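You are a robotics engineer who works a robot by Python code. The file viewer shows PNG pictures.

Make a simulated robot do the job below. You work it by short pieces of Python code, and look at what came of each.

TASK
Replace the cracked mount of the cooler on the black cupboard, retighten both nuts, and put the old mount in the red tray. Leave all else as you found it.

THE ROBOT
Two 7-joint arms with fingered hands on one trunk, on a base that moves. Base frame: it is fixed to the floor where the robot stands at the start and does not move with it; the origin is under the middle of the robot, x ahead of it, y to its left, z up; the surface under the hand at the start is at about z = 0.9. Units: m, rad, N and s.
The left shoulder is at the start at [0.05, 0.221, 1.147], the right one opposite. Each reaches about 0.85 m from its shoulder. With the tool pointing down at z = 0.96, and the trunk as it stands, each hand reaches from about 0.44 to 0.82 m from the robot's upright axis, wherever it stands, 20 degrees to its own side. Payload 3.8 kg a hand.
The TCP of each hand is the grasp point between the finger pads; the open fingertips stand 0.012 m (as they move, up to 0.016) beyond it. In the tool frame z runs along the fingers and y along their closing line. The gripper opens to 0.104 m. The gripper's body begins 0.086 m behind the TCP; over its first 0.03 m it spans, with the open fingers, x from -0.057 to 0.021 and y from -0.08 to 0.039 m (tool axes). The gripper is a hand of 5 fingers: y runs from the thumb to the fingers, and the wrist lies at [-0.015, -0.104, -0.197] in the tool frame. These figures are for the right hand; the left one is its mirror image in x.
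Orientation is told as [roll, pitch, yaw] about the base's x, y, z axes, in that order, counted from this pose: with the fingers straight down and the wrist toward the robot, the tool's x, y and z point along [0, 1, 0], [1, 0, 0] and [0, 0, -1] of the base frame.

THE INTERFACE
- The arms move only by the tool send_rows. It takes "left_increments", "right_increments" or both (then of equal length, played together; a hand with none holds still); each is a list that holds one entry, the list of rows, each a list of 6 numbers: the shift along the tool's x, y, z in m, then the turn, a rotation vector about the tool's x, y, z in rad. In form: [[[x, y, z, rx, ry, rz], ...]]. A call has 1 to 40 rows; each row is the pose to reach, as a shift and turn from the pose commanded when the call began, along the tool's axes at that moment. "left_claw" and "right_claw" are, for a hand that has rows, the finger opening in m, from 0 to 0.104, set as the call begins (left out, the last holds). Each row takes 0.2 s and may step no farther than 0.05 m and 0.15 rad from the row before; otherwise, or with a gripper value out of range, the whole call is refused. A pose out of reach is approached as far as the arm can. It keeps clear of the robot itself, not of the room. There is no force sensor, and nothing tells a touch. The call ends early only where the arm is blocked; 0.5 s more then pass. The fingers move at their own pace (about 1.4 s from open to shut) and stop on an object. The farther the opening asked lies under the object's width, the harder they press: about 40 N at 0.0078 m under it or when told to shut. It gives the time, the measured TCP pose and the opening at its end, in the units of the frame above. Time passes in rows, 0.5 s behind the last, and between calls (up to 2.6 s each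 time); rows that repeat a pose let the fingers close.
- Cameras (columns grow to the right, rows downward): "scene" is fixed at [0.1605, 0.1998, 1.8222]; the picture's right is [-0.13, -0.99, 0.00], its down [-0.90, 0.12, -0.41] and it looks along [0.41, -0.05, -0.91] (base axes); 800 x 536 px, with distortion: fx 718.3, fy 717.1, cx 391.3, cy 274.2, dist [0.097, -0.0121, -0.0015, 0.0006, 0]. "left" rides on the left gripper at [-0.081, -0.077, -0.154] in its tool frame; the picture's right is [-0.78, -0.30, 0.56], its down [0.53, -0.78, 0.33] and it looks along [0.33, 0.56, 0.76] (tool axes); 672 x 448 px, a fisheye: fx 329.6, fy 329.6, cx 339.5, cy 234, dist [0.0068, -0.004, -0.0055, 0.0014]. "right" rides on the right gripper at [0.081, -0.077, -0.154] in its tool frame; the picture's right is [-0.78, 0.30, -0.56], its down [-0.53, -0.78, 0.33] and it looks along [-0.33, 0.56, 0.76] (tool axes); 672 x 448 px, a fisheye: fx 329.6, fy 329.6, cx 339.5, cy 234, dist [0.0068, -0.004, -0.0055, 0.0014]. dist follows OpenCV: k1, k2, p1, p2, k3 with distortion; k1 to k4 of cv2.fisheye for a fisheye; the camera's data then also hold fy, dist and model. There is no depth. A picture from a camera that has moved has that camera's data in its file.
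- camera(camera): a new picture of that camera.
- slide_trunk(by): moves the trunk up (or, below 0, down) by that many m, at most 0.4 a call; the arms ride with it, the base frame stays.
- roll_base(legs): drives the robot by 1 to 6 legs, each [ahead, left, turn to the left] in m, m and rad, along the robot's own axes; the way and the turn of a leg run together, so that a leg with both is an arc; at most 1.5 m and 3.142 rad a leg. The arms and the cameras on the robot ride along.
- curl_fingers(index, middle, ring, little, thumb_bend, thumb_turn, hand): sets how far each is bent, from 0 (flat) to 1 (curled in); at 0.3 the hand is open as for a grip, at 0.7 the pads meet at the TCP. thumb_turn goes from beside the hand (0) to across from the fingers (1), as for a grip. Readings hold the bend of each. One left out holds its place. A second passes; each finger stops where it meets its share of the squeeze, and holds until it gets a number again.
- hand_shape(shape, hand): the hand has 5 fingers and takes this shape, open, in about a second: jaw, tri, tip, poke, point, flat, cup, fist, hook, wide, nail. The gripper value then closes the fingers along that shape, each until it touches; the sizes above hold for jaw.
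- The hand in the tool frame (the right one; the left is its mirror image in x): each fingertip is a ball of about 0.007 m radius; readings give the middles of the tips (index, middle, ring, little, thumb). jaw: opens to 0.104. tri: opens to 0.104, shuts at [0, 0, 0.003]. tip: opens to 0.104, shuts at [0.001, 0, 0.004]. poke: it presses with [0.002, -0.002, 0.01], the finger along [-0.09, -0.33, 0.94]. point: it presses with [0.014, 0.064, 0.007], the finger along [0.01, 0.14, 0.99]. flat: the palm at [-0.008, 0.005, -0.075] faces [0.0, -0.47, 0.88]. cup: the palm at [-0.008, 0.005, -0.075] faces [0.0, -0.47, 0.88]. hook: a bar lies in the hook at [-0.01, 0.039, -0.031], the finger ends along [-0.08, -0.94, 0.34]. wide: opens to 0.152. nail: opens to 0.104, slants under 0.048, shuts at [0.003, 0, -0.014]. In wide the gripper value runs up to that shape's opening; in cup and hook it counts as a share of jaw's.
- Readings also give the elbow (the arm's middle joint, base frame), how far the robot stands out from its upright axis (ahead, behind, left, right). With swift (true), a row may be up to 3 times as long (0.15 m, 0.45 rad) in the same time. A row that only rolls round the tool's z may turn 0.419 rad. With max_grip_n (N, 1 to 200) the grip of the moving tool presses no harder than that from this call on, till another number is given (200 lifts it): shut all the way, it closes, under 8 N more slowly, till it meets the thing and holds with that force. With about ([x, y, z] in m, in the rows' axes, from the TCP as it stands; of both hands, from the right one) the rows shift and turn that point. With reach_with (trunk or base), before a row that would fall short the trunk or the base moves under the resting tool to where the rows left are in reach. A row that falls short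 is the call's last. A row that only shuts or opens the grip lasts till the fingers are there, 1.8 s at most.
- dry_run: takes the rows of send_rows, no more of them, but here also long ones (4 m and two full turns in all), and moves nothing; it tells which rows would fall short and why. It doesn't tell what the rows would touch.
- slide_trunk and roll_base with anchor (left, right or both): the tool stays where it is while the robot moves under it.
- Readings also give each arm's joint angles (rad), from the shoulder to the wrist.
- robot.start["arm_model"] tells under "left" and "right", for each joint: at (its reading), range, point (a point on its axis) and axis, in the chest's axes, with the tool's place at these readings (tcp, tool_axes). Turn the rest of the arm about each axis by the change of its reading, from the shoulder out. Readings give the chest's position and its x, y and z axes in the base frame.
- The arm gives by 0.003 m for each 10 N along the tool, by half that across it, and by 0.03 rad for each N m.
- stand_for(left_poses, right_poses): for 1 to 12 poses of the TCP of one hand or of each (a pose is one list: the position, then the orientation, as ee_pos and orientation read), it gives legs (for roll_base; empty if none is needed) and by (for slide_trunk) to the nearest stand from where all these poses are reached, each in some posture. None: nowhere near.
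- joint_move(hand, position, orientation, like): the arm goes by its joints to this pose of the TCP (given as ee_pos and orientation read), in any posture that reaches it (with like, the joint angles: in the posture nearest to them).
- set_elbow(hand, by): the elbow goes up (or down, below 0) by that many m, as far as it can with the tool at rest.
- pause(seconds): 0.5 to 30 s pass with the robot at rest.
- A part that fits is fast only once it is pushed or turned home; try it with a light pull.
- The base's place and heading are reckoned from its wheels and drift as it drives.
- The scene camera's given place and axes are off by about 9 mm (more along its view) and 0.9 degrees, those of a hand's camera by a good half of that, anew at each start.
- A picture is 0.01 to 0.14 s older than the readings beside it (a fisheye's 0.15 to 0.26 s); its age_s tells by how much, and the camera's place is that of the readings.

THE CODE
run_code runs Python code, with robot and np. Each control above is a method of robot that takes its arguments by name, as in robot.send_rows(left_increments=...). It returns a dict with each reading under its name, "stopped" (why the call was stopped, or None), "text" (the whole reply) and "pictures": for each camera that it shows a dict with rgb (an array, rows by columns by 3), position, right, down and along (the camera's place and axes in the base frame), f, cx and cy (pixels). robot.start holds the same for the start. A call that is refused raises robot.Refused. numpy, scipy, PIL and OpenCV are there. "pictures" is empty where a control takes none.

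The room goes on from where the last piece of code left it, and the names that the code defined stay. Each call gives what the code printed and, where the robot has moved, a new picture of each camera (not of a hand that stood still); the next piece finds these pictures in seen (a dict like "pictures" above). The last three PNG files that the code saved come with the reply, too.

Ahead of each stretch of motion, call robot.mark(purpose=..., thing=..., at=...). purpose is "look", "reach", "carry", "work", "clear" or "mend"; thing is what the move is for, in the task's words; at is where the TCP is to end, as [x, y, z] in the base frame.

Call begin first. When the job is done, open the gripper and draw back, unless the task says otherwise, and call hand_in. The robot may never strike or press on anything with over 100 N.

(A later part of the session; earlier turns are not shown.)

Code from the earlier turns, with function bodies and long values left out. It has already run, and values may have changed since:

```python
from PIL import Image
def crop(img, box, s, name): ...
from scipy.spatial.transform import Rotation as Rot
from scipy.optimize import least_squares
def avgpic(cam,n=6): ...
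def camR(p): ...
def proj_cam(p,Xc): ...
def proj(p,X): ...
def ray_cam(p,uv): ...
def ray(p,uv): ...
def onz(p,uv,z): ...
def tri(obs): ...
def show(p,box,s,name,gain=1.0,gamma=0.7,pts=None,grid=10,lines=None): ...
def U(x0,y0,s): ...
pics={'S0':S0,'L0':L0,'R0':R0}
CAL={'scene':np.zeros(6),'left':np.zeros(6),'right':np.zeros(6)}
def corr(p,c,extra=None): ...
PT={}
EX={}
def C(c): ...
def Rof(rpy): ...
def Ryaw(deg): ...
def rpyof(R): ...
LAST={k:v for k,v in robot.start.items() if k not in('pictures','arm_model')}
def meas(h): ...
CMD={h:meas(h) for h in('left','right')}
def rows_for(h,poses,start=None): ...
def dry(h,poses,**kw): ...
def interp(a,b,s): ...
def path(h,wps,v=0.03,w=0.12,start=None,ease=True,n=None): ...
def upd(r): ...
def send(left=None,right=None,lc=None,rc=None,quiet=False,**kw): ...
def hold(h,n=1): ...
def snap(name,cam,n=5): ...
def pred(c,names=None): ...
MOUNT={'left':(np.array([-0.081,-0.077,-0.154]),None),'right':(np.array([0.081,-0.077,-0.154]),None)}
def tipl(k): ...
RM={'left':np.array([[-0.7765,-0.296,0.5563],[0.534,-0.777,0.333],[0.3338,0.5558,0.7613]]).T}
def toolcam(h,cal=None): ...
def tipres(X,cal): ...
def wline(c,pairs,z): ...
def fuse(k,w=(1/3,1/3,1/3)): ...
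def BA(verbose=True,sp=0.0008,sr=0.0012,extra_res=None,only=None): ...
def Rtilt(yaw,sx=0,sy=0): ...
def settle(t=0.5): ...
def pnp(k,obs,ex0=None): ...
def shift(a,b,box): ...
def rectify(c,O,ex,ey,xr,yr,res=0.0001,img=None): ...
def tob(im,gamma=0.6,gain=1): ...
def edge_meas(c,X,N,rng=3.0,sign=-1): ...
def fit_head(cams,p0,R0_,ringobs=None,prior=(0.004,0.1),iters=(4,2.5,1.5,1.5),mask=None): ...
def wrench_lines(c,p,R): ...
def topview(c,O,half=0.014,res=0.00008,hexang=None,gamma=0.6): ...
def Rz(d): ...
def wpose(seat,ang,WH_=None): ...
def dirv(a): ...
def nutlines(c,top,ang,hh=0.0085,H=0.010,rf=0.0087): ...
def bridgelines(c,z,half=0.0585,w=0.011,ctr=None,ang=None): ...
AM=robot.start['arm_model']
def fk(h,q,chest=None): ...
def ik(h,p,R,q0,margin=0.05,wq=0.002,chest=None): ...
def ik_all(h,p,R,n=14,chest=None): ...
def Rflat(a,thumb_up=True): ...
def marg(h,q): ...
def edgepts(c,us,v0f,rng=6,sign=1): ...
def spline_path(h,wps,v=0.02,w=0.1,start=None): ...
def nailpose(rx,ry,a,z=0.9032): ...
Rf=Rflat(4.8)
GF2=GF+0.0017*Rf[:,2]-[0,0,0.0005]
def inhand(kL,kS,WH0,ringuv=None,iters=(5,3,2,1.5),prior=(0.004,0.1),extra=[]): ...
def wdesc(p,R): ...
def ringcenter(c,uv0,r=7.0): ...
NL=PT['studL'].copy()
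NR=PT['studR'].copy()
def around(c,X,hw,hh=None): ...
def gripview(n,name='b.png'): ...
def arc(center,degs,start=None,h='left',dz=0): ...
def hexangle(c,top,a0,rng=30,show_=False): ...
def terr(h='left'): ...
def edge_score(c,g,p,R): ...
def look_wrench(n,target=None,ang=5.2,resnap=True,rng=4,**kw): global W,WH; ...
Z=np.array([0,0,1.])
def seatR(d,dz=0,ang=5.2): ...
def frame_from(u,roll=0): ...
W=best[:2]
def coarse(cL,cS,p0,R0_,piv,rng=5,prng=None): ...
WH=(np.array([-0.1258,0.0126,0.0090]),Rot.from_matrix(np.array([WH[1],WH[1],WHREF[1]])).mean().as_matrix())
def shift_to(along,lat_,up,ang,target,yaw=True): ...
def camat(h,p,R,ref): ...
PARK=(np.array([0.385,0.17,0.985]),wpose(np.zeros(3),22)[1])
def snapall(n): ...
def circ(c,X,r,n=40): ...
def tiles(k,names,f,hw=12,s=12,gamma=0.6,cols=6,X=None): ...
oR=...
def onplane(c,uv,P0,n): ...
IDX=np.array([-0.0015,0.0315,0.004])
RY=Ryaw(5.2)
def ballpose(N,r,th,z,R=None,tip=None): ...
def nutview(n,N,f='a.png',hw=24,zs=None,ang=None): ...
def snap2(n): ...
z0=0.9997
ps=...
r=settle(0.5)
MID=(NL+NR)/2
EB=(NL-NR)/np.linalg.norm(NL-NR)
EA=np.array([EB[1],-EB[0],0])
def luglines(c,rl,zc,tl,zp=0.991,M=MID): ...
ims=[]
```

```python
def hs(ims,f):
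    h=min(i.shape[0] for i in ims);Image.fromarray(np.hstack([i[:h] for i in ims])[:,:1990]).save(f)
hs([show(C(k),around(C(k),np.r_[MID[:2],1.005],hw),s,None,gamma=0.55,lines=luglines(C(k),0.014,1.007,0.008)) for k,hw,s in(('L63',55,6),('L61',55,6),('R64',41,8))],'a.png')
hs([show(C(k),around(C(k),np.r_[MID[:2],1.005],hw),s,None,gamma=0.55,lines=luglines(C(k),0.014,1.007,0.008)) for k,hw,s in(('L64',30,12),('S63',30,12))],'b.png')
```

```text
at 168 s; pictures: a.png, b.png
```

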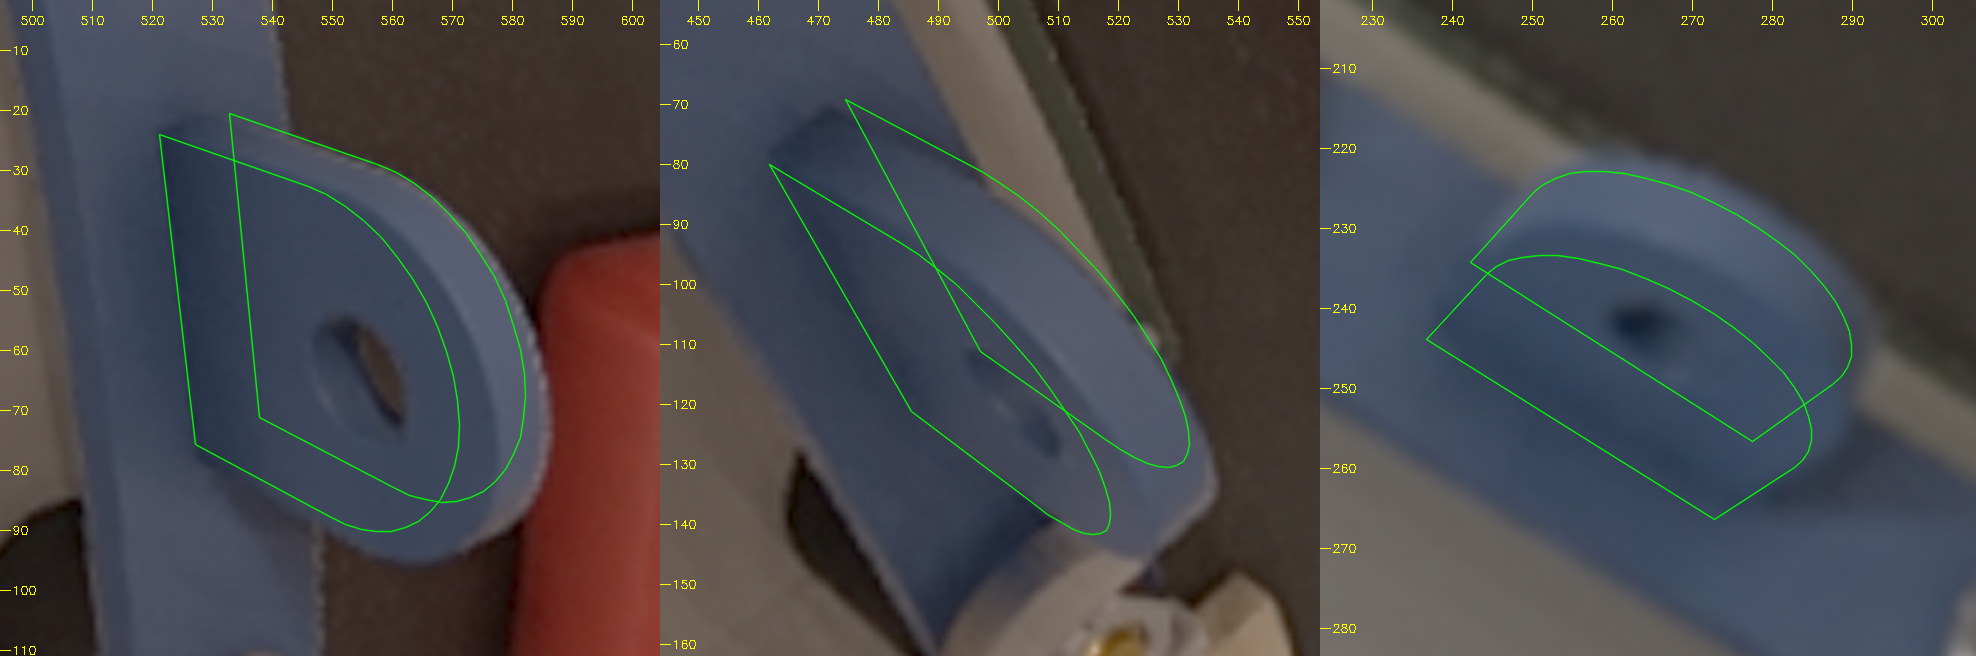

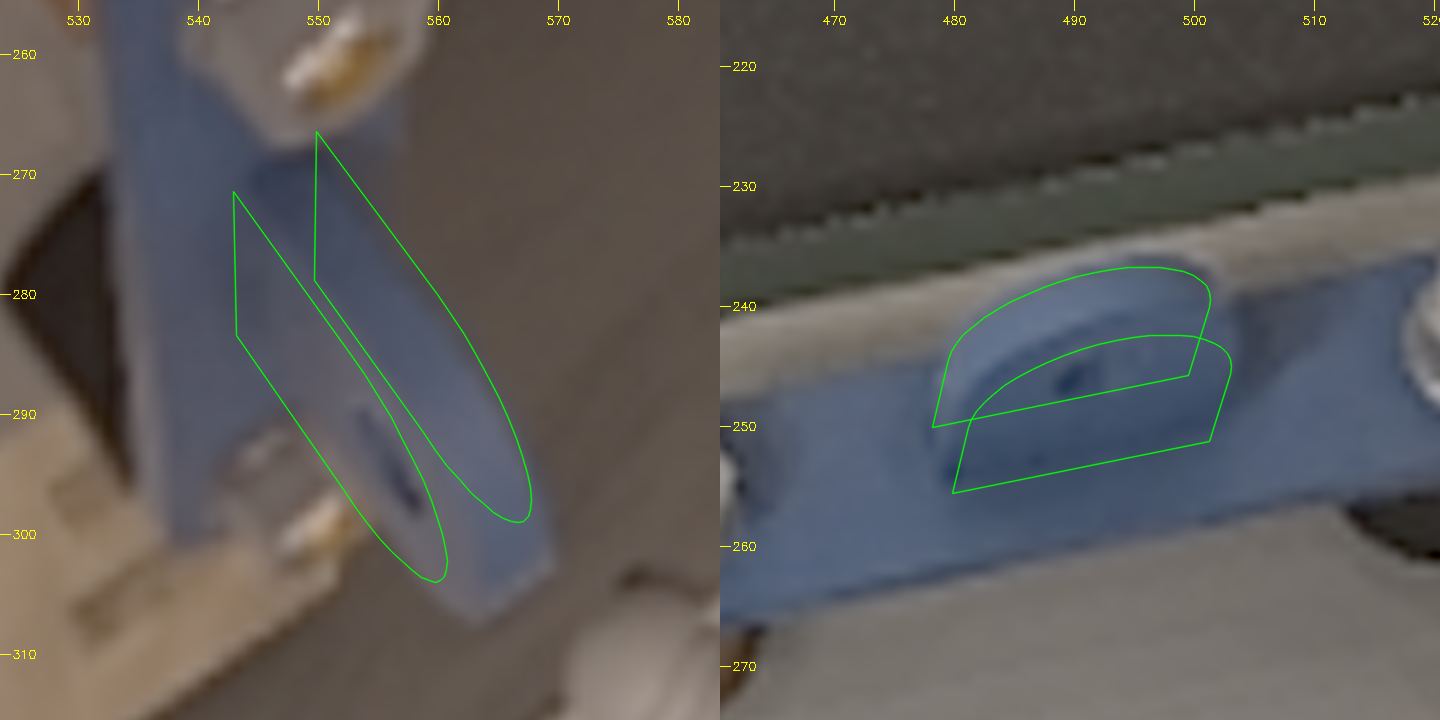

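```python
OFF=np.array([0.0,-0.0014,0.0]);PC=np.array([0.0,-0.0008,0.0035])
def pinch(N,psi,z):
    R=Ryaw(psi);return np.r_[N[:2],z]-R@PC-OFF,R
print(Ryaw(30)[:,1])
q=np.array(LAST['right_joint angles']);print(q,[np.round(a,2) for a in AM['right']['range']])
for N in(NR,NL):
    print(dry('right',[pinch(N,p,1.0) for p in(0,-20,-40,-60,-40,-20,0,20,40,50,60,68)])['text'])
    qq=q.copy()
    for p in(0,-30,-60,-30,0,30,45,60,68):
        qq,e=ik('right',*pinch(N,p,1.0),qq);print(p,np.round(qq,2),round(e,4))
```

```text
[0.8660254 0.5       0.       ]
[ 1.703  0.586 -1.395  1.983 -2.126  1.545 -1.873] [array([-1.15,  2.97]), array([-0.4 ,  2.57]), array([-2.57,  2.57]), array([0.03, 2.51]), array([-2.86,  2.86]), array([-2.01,  2.01]), array([-3.,  3.])]
right hand would fall short: row 11, 12 (row 11: joint 7 at its end (1 is at the shoulder); short by 0.002 m and 0.105 rad; another posture of the arm reaches the last pose; with reach_with the robot looks for a place from which the rows are in reach)
right fingertips at the last pose, as now bent (base frame): [[0.553, 0.018, 1.001], [0.548, -0.018, 1.052], [0.561, -0.027, 1.06], [0.572, -0.033, 1.067], [0.528, -0.042, 1.002]]
0 [ 1.71  0.48 -1.42  1.78 -2.16  1.53 -1.88] 0.0
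-30 [ 1.73  0.3  -1.44  1.63 -2.19  1.85 -1.43] 0.0
-60 [ 1.9   0.12 -1.65  1.36 -1.89  1.96 -0.97] 0.0
-30 [ 1.93  0.3  -1.66  1.63 -1.99  1.7  -1.34] 0.0
0 [ 1.92  0.49 -1.64  1.78 -2.02  1.39 -1.79] 0.0
30 [ 1.85  0.61 -1.58  1.78 -1.86  1.11 -2.41] 0.0
45 [ 1.8   0.63 -1.52  1.72 -1.7   1.04 -2.79] 0.0
60 [ 1.91  0.64 -1.67  1.74 -1.57  0.92 -2.95] 0.0255
68 [ 2.    0.64 -1.77  1.79 -1.57  0.83 -2.95] 0.0485
right hand would fall short: row 12 (row 12: joint 7 at its end (1 is at the shoulder); short by 0.001 m and 0.157 rad; another posture of the arm reaches the last pose; with reach_with the robot looks for a place from which the rows are in reach)
right fingertips at the last pose, as now bent (base frame): [[0.544, 0.108, 1.001], [0.539, 0.071, 1.052], [0.553, 0.062, 1.06], [0.564, 0.057, 1.067], [0.52, 0.048, 1.002]]
0 [ 1.73  0.2  -1.44  1.59 -2.18  1.57 -1.79] 0.0
-30 [ 1.75  0.01 -1.45  1.38 -2.2   1.86 -1.38] 0.0
-60 [ 1.9  -0.2  -1.66  1.03 -1.87  1.96 -0.98] 0.0
-30 [ 1.93  0.01 -1.66  1.38 -1.96  1.72 -1.3 ] 0.0
0 [ 1.92  0.2  -1.64  1.59 -2.    1.43 -1.71] 0.0
30 [ 1.86  0.35 -1.59  1.64 -1.9   1.14 -2.28] 0.0
45 [ 1.81  0.38 -1.54  1.6  -1.77  1.06 -2.64] 0.0
60 [ 1.85  0.39 -1.59  1.56 -1.57  0.96 -2.95] 0.0084
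68 [ 1.9   0.41 -1.66  1.62 -1.57  0.89 -2.95] 0.0315
at 168 s; pictures: scene
```

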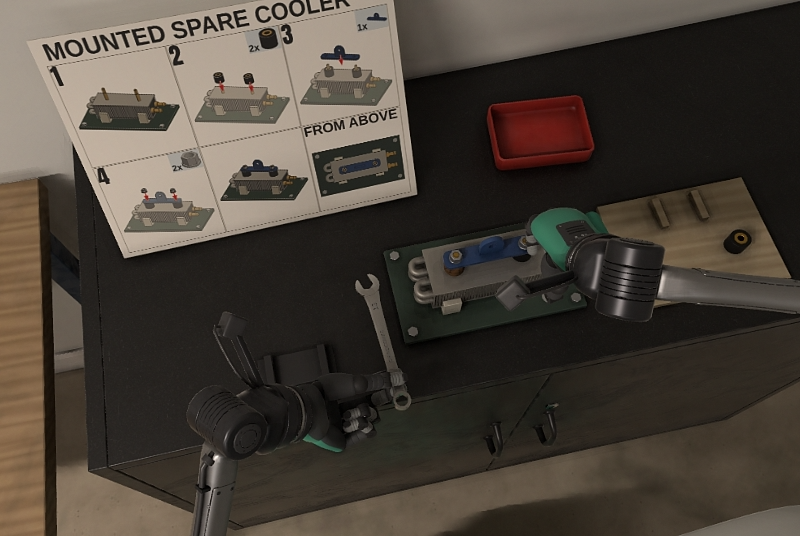

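```python
p0,R0_=CMD['right']
ZP=0.9993
w=[(p0+[-0.001,0,0.010],R0_),(pinch(NR,-20,1.016)[0]+[-0.02,-0.003,0],Ryaw(-18)),pinch(NR,-56,1.013),pinch(NR,-58,ZP+0.001)]
ps=spline_path('right',w,v=0.012,w=0.14);print(len(ps))
robot.mark(purpose='reach',thing='right nut: pinch it',at=[float(x) for x in ps[-1][0]])
r=send(right=ps,rc=0.022);r=settle(0.5);print(r['right_fingertips'],r['right_bend'])
snap2(66)
def handview(n,N,f='a.png',hw=30,ang=None,top=None):
    pm,Rm=pics[f'R{n}']['meas'];tp=pics[f'R{n}']['tips'];ims=[]
    for k,h,s in((f'L{n}',hw,11),(f'R{n}',int(hw*1.4),8),(f'S{n}',hw,11)):
        c=C(k);L=[circ(c,pm+Rm@tp[i],0.007) for i in(0,4)]
        if ang is not None: L+=nutlines(c,N if top is None else top,ang,H=0.009)[:1]
        ims.append(show(c,around(c,N+0.004*Z,h),s,None,gamma=0.6,grid=5,lines=L,pts=proj(c,N)))
    hs(ims,f)
handview(66,NR,ang=30)
```

```text
12
t=170.9 right cmd [ 0.5418 -0.0112  1.0038] [  0.   0. -58.] err mm [-1.3 -0.8  1.9] deg [ 0.    0.   -0.04] grip 0.0224
[[0.0011, 0.0179, 0.0031], [-0.0091, -0.0041, -0.0466], [-0.0246, -0.0067, -0.055], [-0.0356, -0.0079, -0.0616], [0.0, -0.0191, 0.0037]] [0.61, 0.93, 0.95, 0.96, 0.62, 1.0]
at 171 s; pictures: scene, right, a.png
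```

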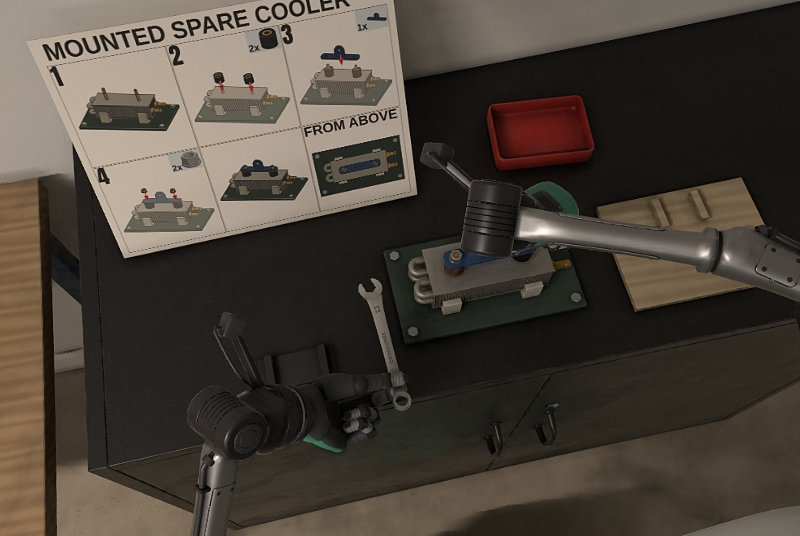

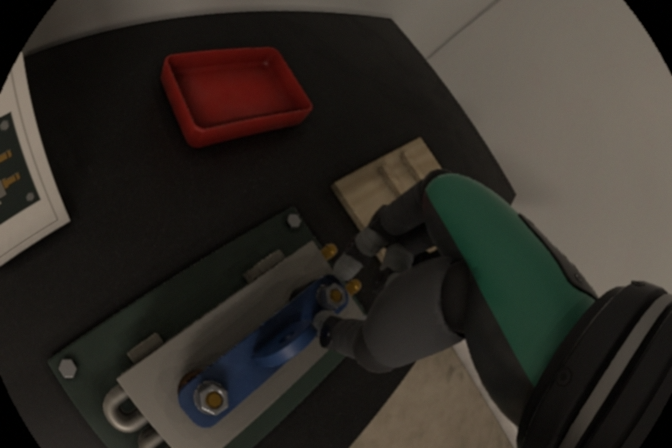

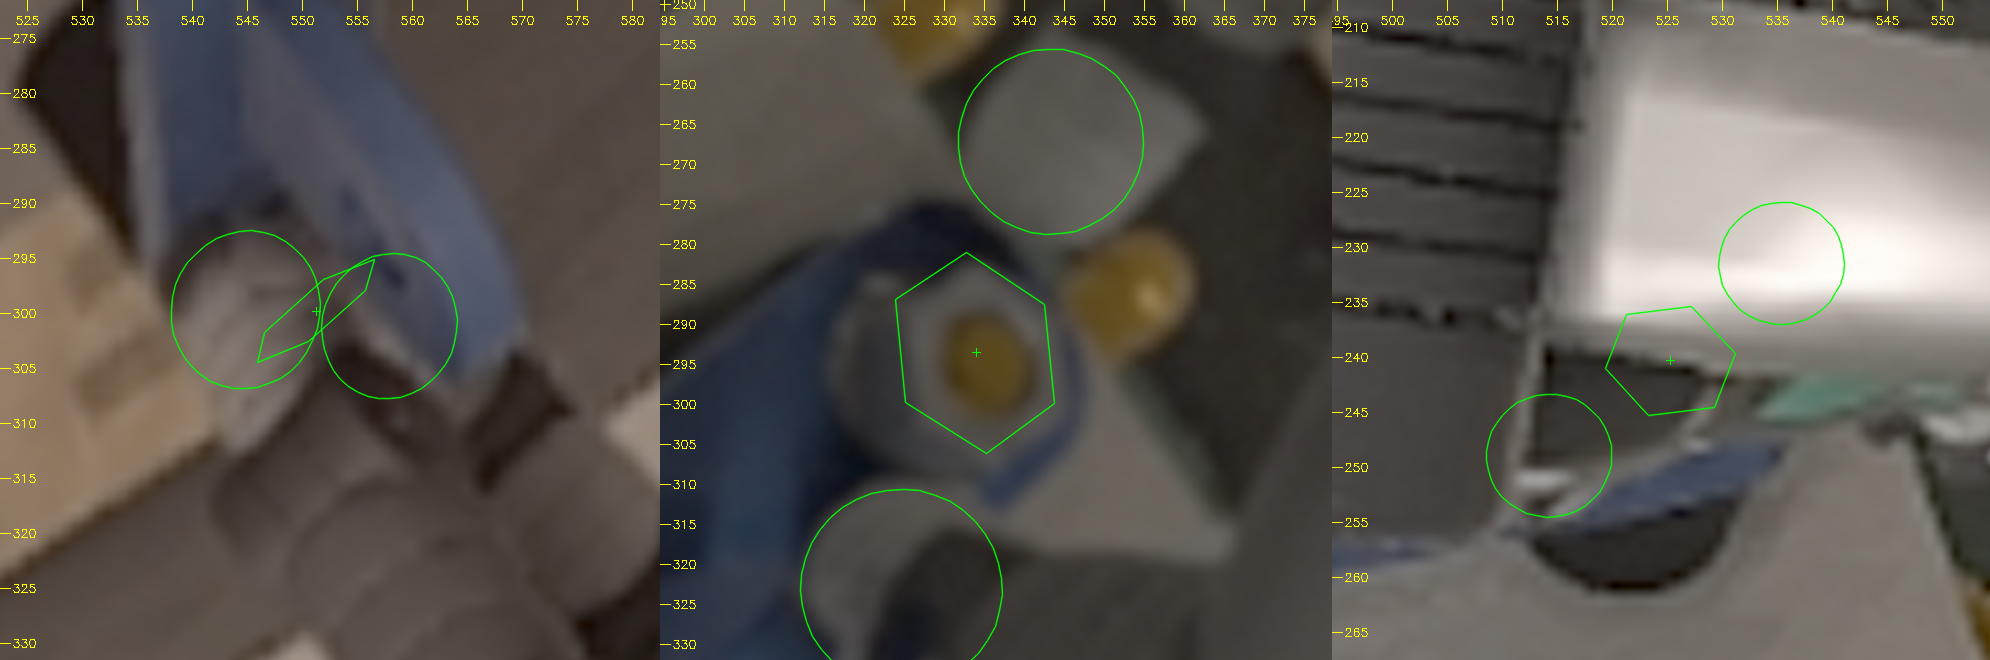

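```python
print(CAL)
EX.pop('R66',None);EX.pop('R65',None)
tiles('R66',['studL','studR','cBL','cBR','cFR','bBL','bBR','boardBL','sheet'],'a.png',cols=5,s=15)
tiles('R65',['studL','cFL','cBL','cFR','bFL','bBL','boardFL','boardFR','sheet'],'b.png',cols=5,s=15)
```

```text
{'scene': array([ 0.00048196,  0.00731416,  0.00608944, -0.00580205, -0.00913709,
       -0.00463383]), 'left': array([ 0.00558955,  0.00389147, -0.00336336,  0.00232521, -0.00618929,
        0.0015644 ]), 'right': array([ 1.88803191e-03,  1.67772662e-03, -9.41053400e-05,  6.00512574e-03,
       -2.05641892e-03, -2.18130601e-03])}
at 171 s; pictures: a.png, b.png
```

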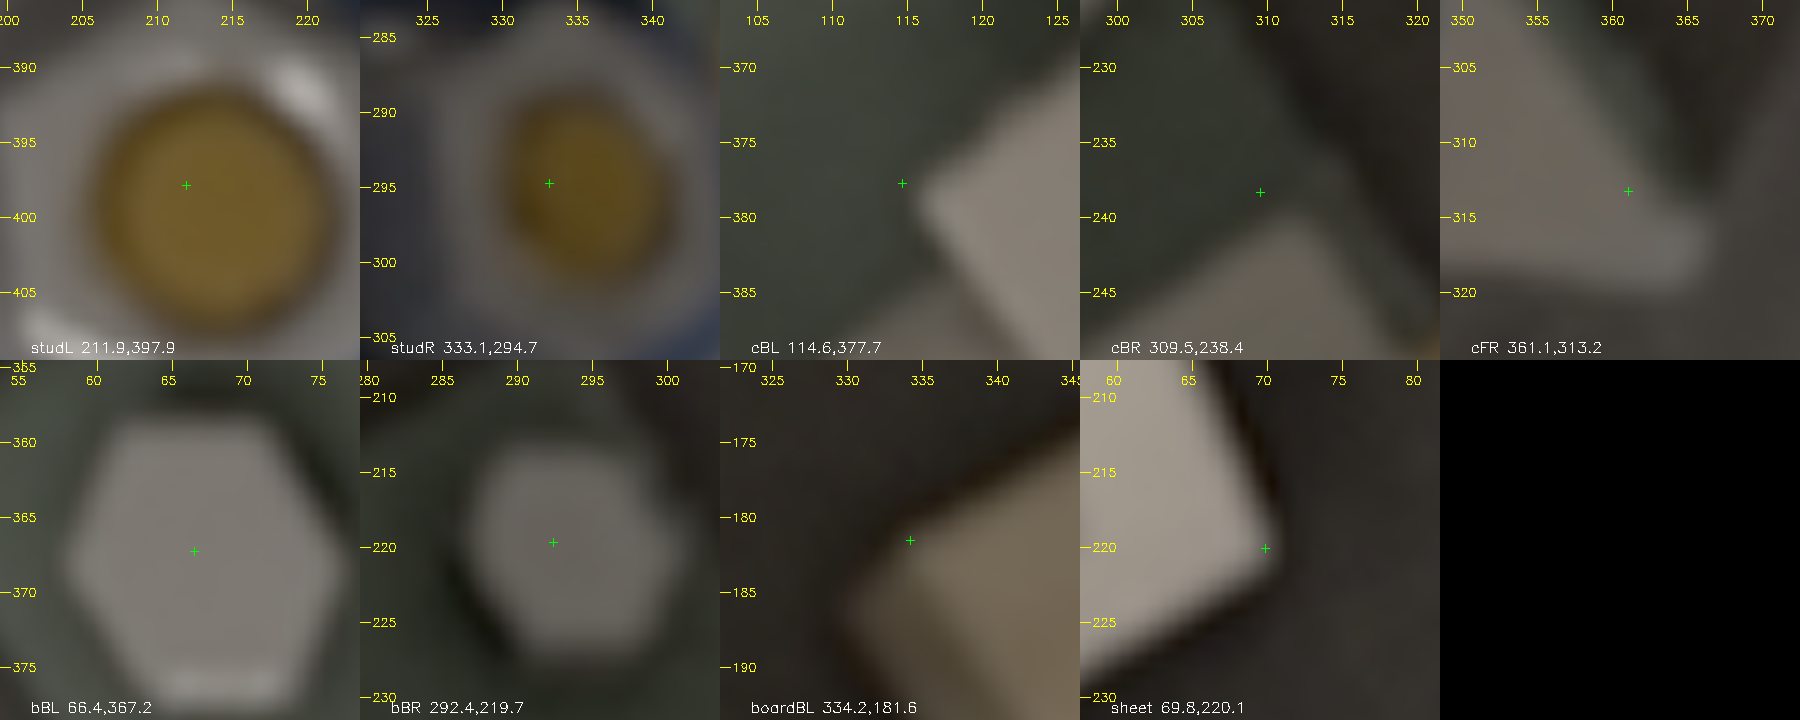

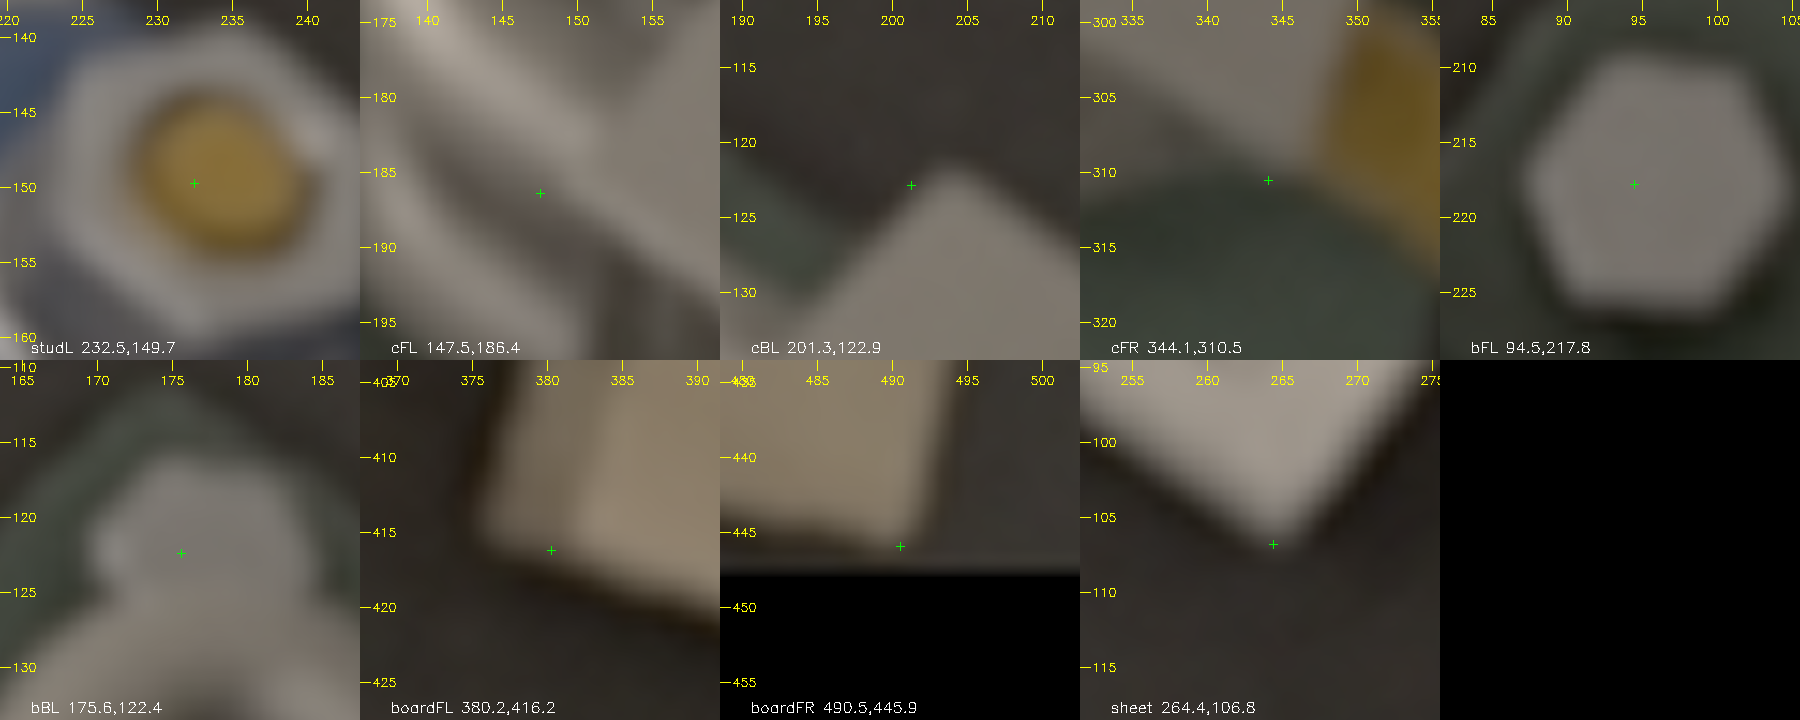

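```python
OB={'R64':oR,
'R66':{'studL':(213.9,399.7),'studR':(335.6,295.2),'cBL':(115.2,378.8),'cBR':(312.3,239.3),'bBL':(67.2,368.2),'bBR':(294.0,219.9),'boardBL':(334.2,182.3),'sheet':(70.9,221.5)},
'R65':{'studL':(234.2,149.3),'cFL':(149.6,186.0),'cBL':(203.4,121.0),'bFL':(95.9,217.7),'boardFL':(381.5,416.7),'boardFR':(492.0,446.0),'sheet':(265.2,107.0)}}
def rawcam(k,cal,e=None,w=(0.5,0.5,0)):
    "right camera from the measured pose"
    p=pics[k];pm,Rm=p['meas'];q={a:b for a,b in p.items() if a not in('rgb','f32')}
    return corr(q,cal,e)
for k in OB: fuse(k,(0.5,0.5,0))
def f(x):
    r=[x[:6]/np.array([.005]*3+[.01]*3)]
    for i,(k,o) in enumerate(OB.items()):
        e=x[6+6*i:12+6*i];c=rawcam(k,x[:6],e)
        r.append(((proj(c,np.array([PT[n] for n in o]))-np.array(list(o.values())))/0.4).ravel());r.append(e/np.array([.0006]*3+[.002]*3))
    return np.concatenate(r)
s=least_squares(f,np.r_[CAL['right'],np.zeros(18)],x_scale=0.001);print(s.cost,np.round(s.x.reshape(-1,6),4))
CAL['right']=s.x[:6]
for i,k in enumerate(OB): EX[k]=s.x[6+6*i:12+6*i];print(k,np.round(pred(k,list(OB[k]))-np.array(list(OB[k].values())),1).tolist())
def tcp_from_cam(k):
    "TCP pose implied by the refined right-camera pose"
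    c=C(k);R=camR(c)@Rot.from_rotvec(CAL['right'][3:]).as_matrix().T;pos=c['position']-R@CAL['right'][:3]
    Rt=R@RM['right'].T;return pos-Rt@MOUNT['right'][0],Rt
for k in OB:
    p,R=tcp_from_cam(k);print(k,np.round((p-pics[k]['cmd'][0])*1e3,1),np.round((pics[k]['meas'][0]-pics[k]['cmd'][0])*1e3,1))
p,R=tcp_from_cam('R64');cL,cR,cS=C('L64'),C('R64'),C('S64')
for nm,o in(('idx',[(577.0,310.5),(350.7,252.0),(526.0,219.3)]),('th',[(525.3,346.8),(317.8,347.3),(541,265.7)])):
    X,res=tri(list(zip((cL,cR,cS),o)));print(nm,np.round(R.T@(X-p),4),res)
p,R=tcp_from_cam('R66');print('stud in tool',np.round(R.T@(NR-p),4))
```

```text
30.319171782733555 [[ 0.0003  0.0022  0.0005  0.0096 -0.0023 -0.001 ]
 [-0.0001 -0.0002  0.0002 -0.0006  0.0001  0.    ]
 [ 0.     -0.0001 -0.0002  0.0002 -0.0013 -0.0005]
 [-0.      0.0002 -0.0001 -0.0004  0.0001  0.0008]]
R64 [[0.2, -0.2], [0.1, 0.0], [0.1, -0.1], [-0.3, 0.6], [-0.2, -0.2], [-0.4, 0.3], [-0.2, 0.1], [-0.1, -0.2], [0.4, -0.2], [0.4, -0.2]]
R66 [[0.1, -0.4], [-0.2, 0.2], [0.6, 0.3], [-1.0, -0.3], [-0.1, 0.3], [-0.2, 0.5], [1.3, -0.0], [-0.4, -0.7]]
R65 [[0.3, -0.3], [-0.4, -0.3], [-0.4, 1.4], [-0.2, -0.3], [0.4, -0.4], [-0.1, 0.1], [0.5, -0.2]]
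R64 [-0.7 -1.6  1.3] [-0.  -1.4  0.1]
R66 [-0.5 -1.   1. ] [-0.8 -0.8  1.4]
R65 [-1.3 -1.8  1.2] [-1.8 -2.1  1. ]
idx [-0.0001  0.0323  0.0051] [array([-0.3,  0.1]), array([-0.1, -0.5]), array([ 0.1, -0.1])]
th [ 0.0003 -0.0326  0.0043] [array([-0.3,  0.2]), array([-0.8, -0.9]), array([ 0.4, -0.2])]
stud in tool [ 0.0002 -0.0002  0.0041]
at 171 s; pictures: none, as the robot has not moved
```

```python
OFF=np.array([-0.0006,-0.0013,0.0011]);PC=np.array([0.0001,-0.0002,0.0046])
def snap2(n):
    snap(f'L{n}','left',5);snap(f'R{n}','right',5);fuse(f'R{n}',(0.5,0.5,0));snap(f'S{n}','scene',3)
    for k in('position','right','down','along'): pics[f'L{n}'][k]=pics['L64'][k]
    EX[f'L{n}']=EX['L64']
def turn(N,a,b,z0,z1=None,step=13):
    z1=z0 if z1 is None else z1
    n=int(np.ceil(abs(b-a)/step))+1;t=np.linspace(0,1,n+1)[1:];e=1.0/n
    s=np.array([ (x*x/(2*e) if x<e else (1-e-(1-x)**2/(2*e) if x>1-e else x-e/2))/(1-e) for x in t]);s[-1]=1
    return [pinch(N,a+(b-a)*x,z0+(z1-z0)*x) for x in s]
robot.mark(purpose='work',thing='right nut: unscrew it with the fingers',at=[float(x) for x in pinch(NR,50,0.9995)[0]])
r=send(right=[pinch(NR,-58,0.9992)]*2,rc=0.0,max_grip_n=15);print(r['right_fingertips'],r['right_bend'],r['left_fingertips'])
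r=send(right=turn(NR,-58,50,0.9992,0.9996));r=settle(0.5);print(r['right_fingertips'],r['right_bend'],r['right_grip_width'])
snap2(67);handview(67,NR,ang=18)
```

```text
t=172.3 right cmd [ 0.542  -0.0109  1.0027] [  0.   0. -58.] err mm [-1.8 -1.3  2.8] deg [0.07 0.11 0.07] grip 0.0053
[[0.0011, 0.0125, 0.0052], [-0.0091, -0.0041, -0.0466], [-0.0246, -0.0067, -0.055], [-0.0356, -0.0079, -0.0616], [0.0, -0.0125, 0.0036]] [0.64, 0.93, 0.95, 0.96, 0.67, 1.0] [[-0.0073, 0.0049, 0.0043], [0.0086, 0.0057, 0.0029], [0.0255, -0.0033, -0.0657], [0.0356, -0.0054, -0.0709], [0.0002, -0.0062, 0.0017]]
t=174.8 right cmd [ 0.5422 -0.0106  1.0031] [ 0.  0. 50.] err mm [-1.5 -1.6  2.2] deg [ 0.26 -0.22 -0.1 ] grip 0.0079
[[0.0013, 0.0099, 0.0038], [-0.0093, -0.0032, -0.0585], [-0.0251, -0.0043, -0.0659], [-0.0359, -0.0051, -0.0694], [0.0017, -0.0113, 0.003]] [0.67, 1.0, 1.0, 1.0, 0.67, 1.0] 0.0079
at 175 s; pictures: scene, right, a.png
```

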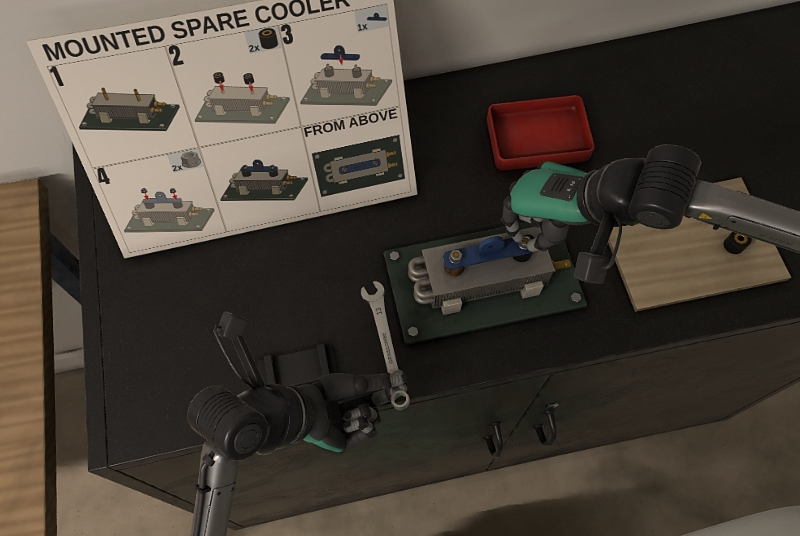

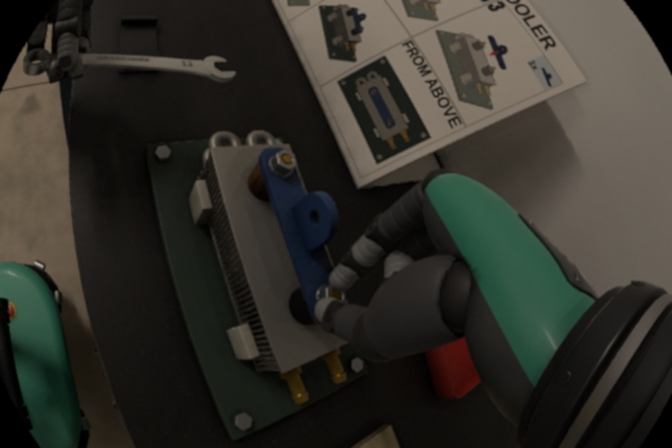

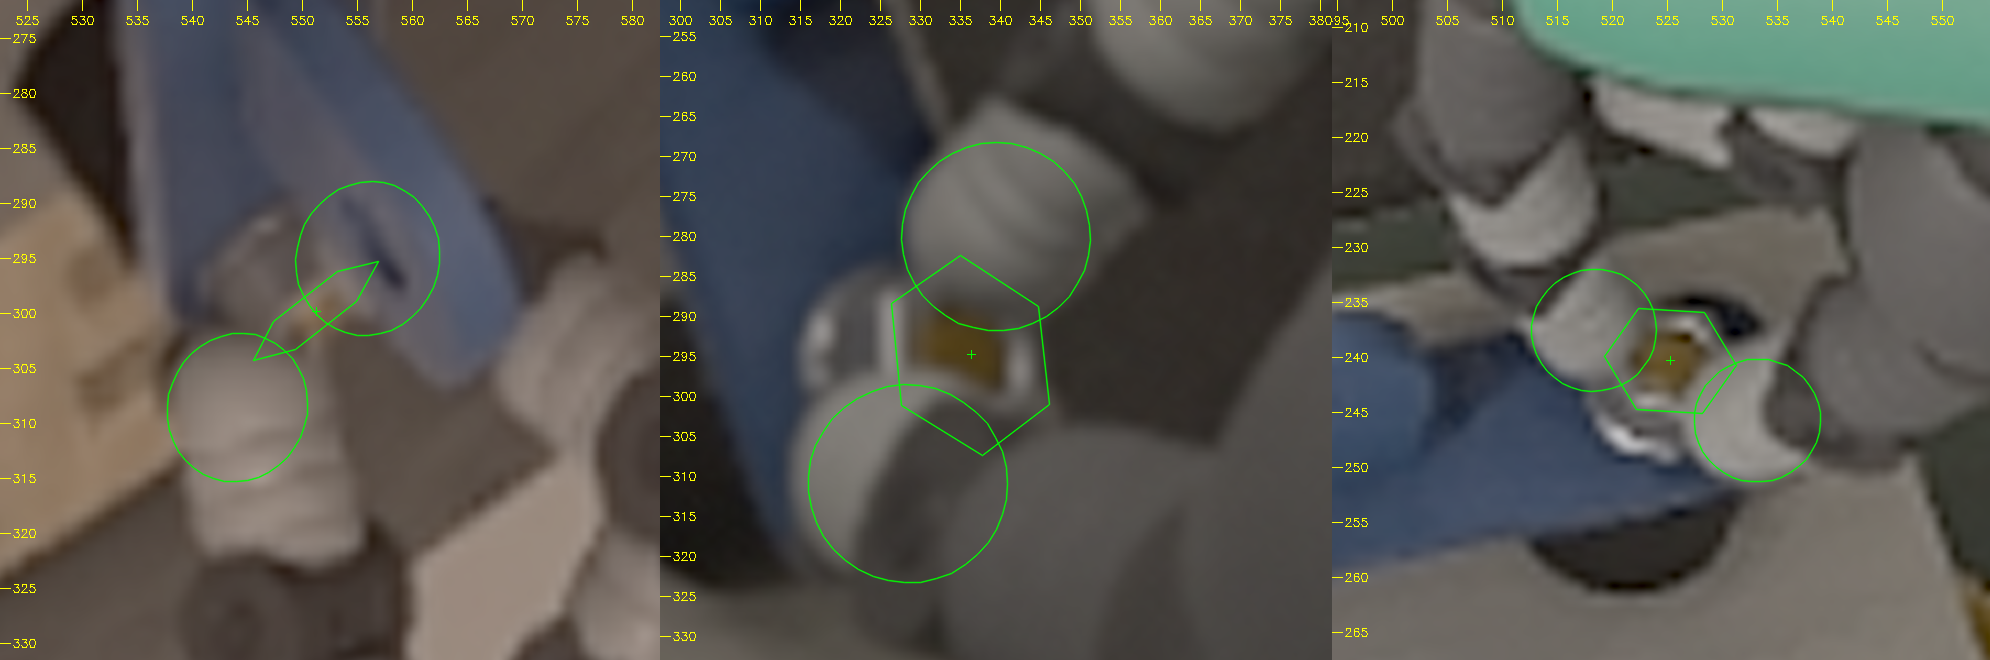

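```python
r=send(right=hold('right',1)+turn(NR,50,5,0.9996,1.0003,step=20),rc=0.024);r=settle(0.5);print(r['right_fingertips'],r['left_fingertips'])
snap2(68);handview(68,NR,ang=18)
ims=[topview(C(k),NR+[0,0,0.0005],half=0.016,hexang=18) for k in('R64','R68','S63','S68')]
hs(ims,'b.png')
hs([show(C(k),(535,283,563,311),24,None,gamma=0.6,grid=5) for k in('L64','L68')],'c.png')
```

```text
t=177.6 right cmd [ 0.5422 -0.0107  1.0038] [0. 0. 5.] err mm [ 0.1 -1.5  1.1] deg [ 0.29  0.02 -0.02] grip 0.0234
[[0.0006, 0.0196, 0.004], [-0.0077, -0.0024, -0.0468], [-0.0242, -0.0069, -0.055], [-0.0377, -0.0088, -0.0617], [-0.0001, -0.0202, 0.0025]] [[-0.0079, 0.0048, 0.0042], [0.0088, 0.0037, 0.0022], [0.0255, -0.0033, -0.0657], [0.0356, -0.0054, -0.0709], [-0.0005, -0.003, 0.0021]]
at 178 s; pictures: scene, right, a.png, b.png, c.png
```

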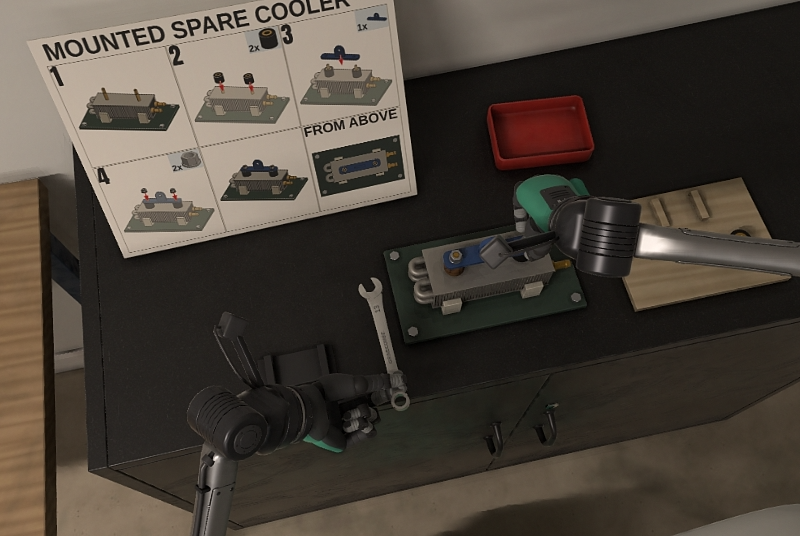

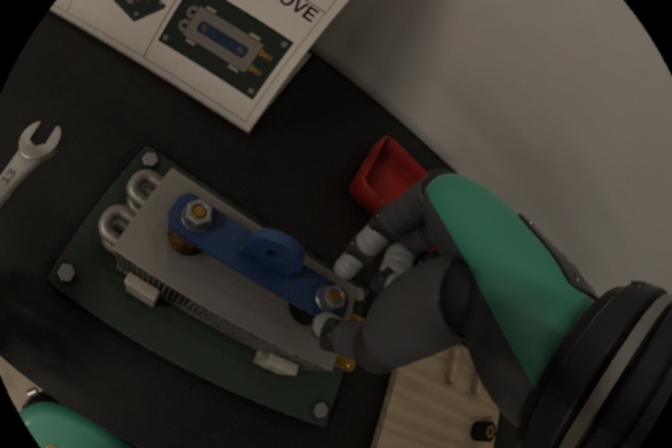

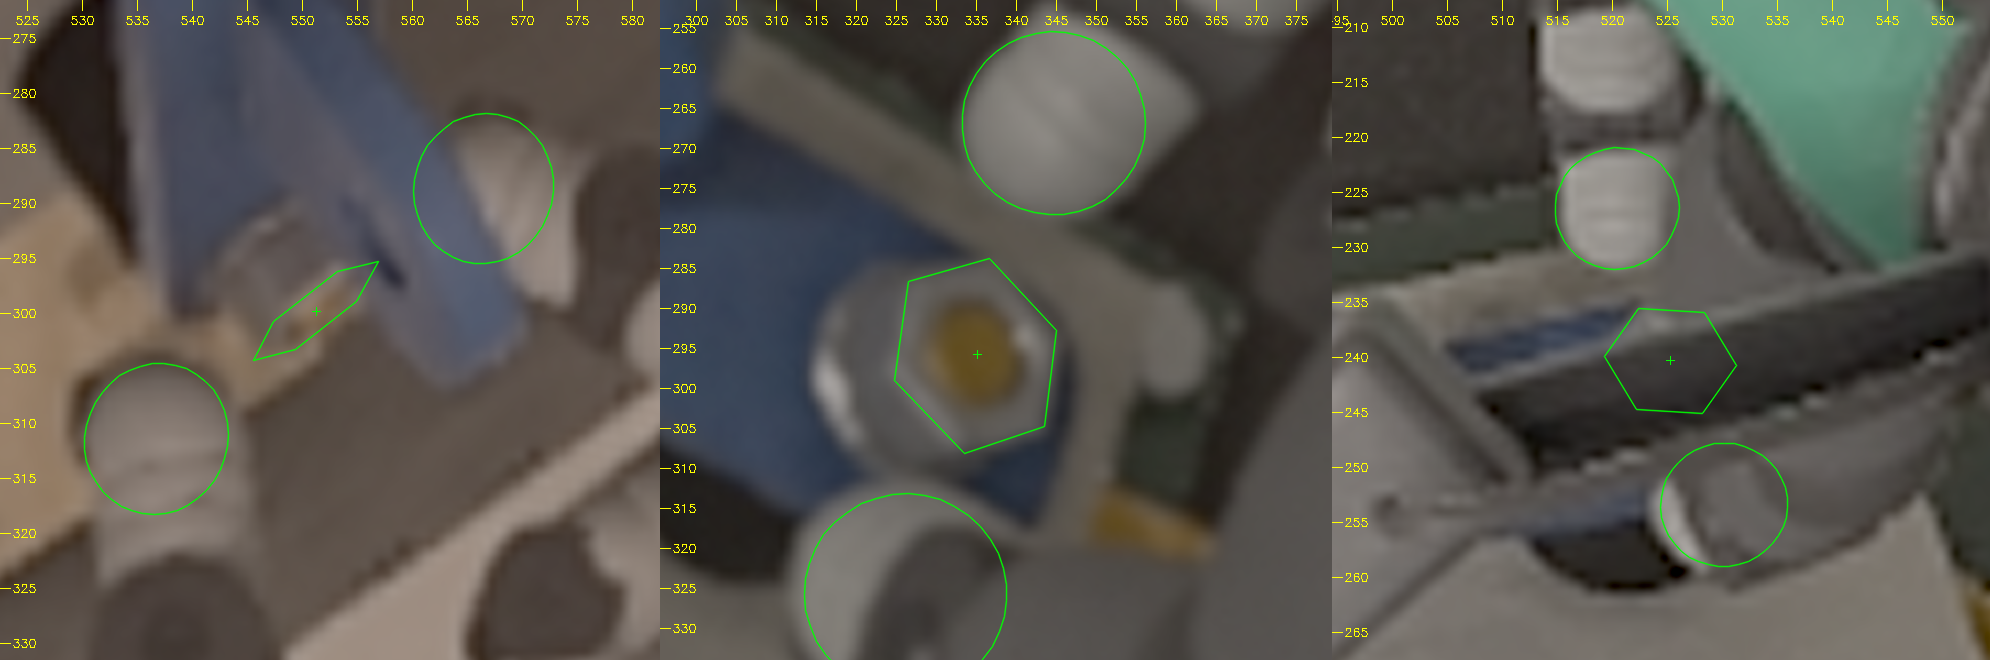

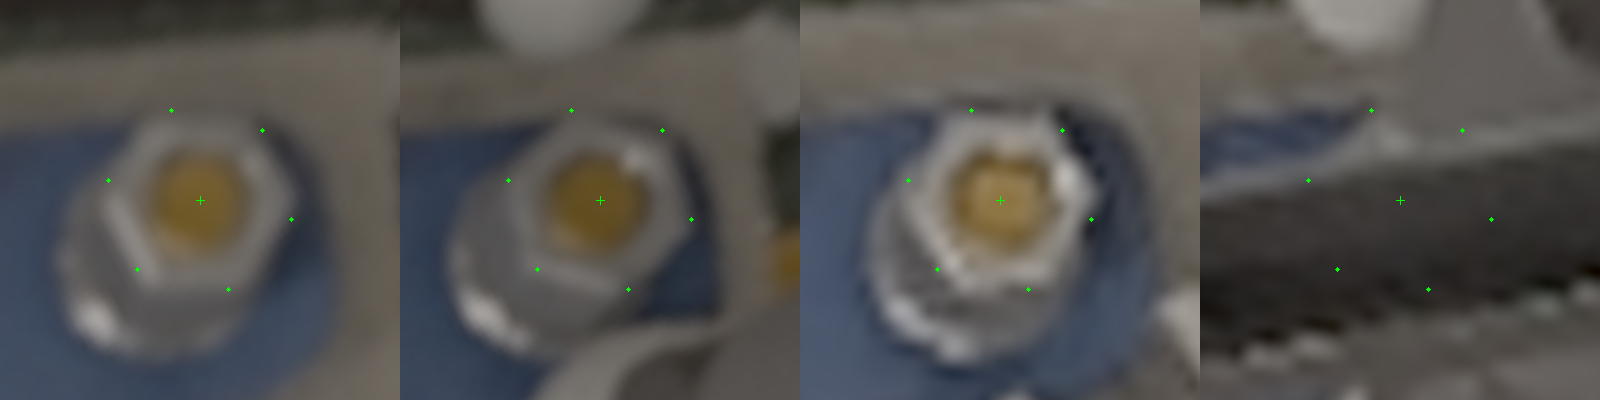

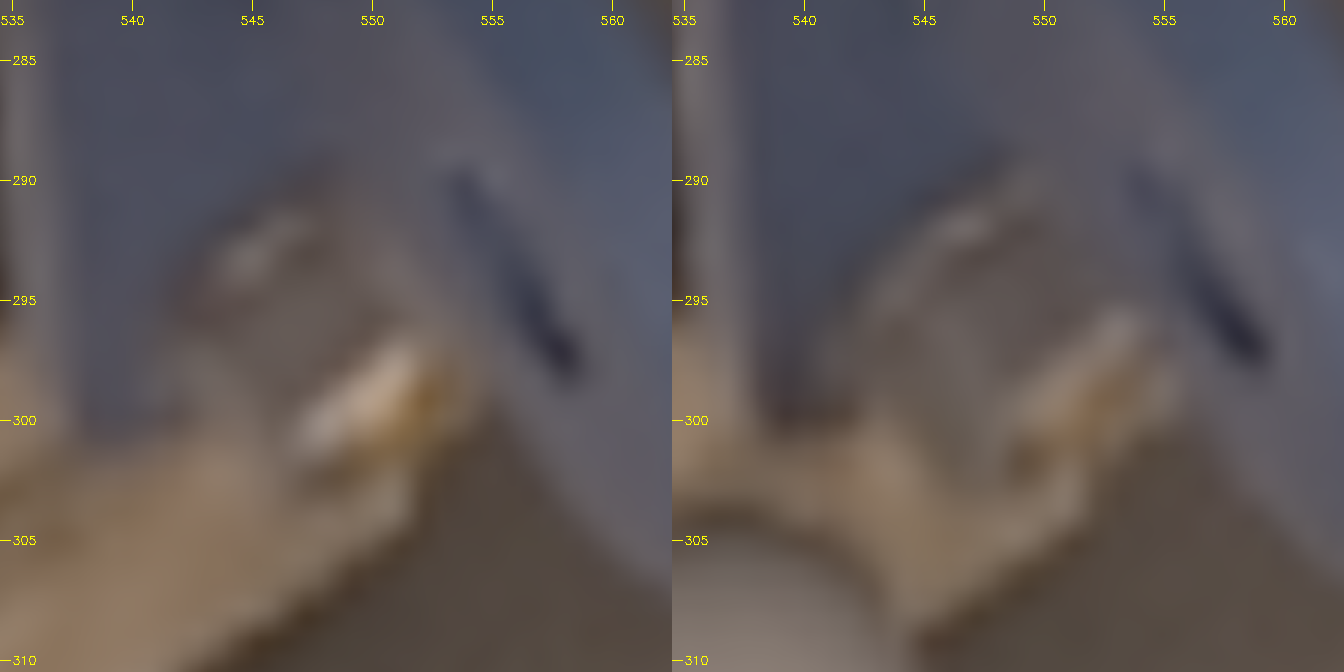

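```python
print(GF2,np.round(Rf,3),np.round(PARK[1],3))
WHREF=WH
for n in(64,65,67,68):
    try: look_wrench(n,rng=3.5,resnap=False)
    except Exception as e: print(n,e)
gripview(68)
c=C('L68');a=show(c,around(c,W[0],45,45),9,None,lines=wrench_lines(c,*W),gamma=0.6)
c=C('S68');b=show(c,around(c,W[0],22.5,22.5),18,None,lines=wrench_lines(c,*W));hs([a,b],'a.png')
print(pics['L29']['cmd'][0],Rf.T@(np.array(PT['w6ring'])-GF2),Rf.T@((np.array(PT['w6j1'])+PT['w6j2'])/2-GF2))
```

```text
[0.35075315 0.17503054 0.901     ] [[-0.996  0.     0.084]
 [-0.084  0.    -0.996]
 [-0.    -1.     0.   ]] [[-0.98   0.033  0.194]
 [-0.186  0.163 -0.969]
 [-0.063 -0.986 -0.154]]
seat [0.5104 0.1908 0.9885] jaw dir 23.1 roll 1.2 pitch(down) 0.0 in tool [-0.127   0.0041  0.0036] score 2.76 cost 27.3 ring in tool [ 0.0236 -0.0065 -0.004 ] res [-0.  -0.1]
seat [0.5102 0.1933 0.9952] jaw dir 24.3 roll 1.7 pitch(down) -2.9 in tool [-1.278e-01 -2.200e-03  1.000e-04] score 2.89 cost 25.3 ring in tool [ 0.0233 -0.0055 -0.0031] res [ 0.  -0.1]
seat [0.5112 0.1876 0.9711] jaw dir 21.3 roll -7.0 pitch(down) 7.3 in tool [-0.1262  0.0207  0.0095] score 2.98 cost 24.8 ring in tool [ 0.0215 -0.0078 -0.0059] res [ 0.1 -0.1]
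seat [0.511  0.1899 0.9828] jaw dir 22.1 roll -7.2 pitch(down) 1.9 in tool [-0.1271  0.0095  0.0054] score 2.83 cost 23.1 ring in tool [ 0.0229 -0.0055 -0.0057] res [0.1 0.1]
[0.35075315 0.17503054 0.901     ] [ 0.0265     -0.00488671  0.0008    ] [-0.13462489 -0.00451716 -0.00305527]
at 178 s; pictures: b.png, a.png
```

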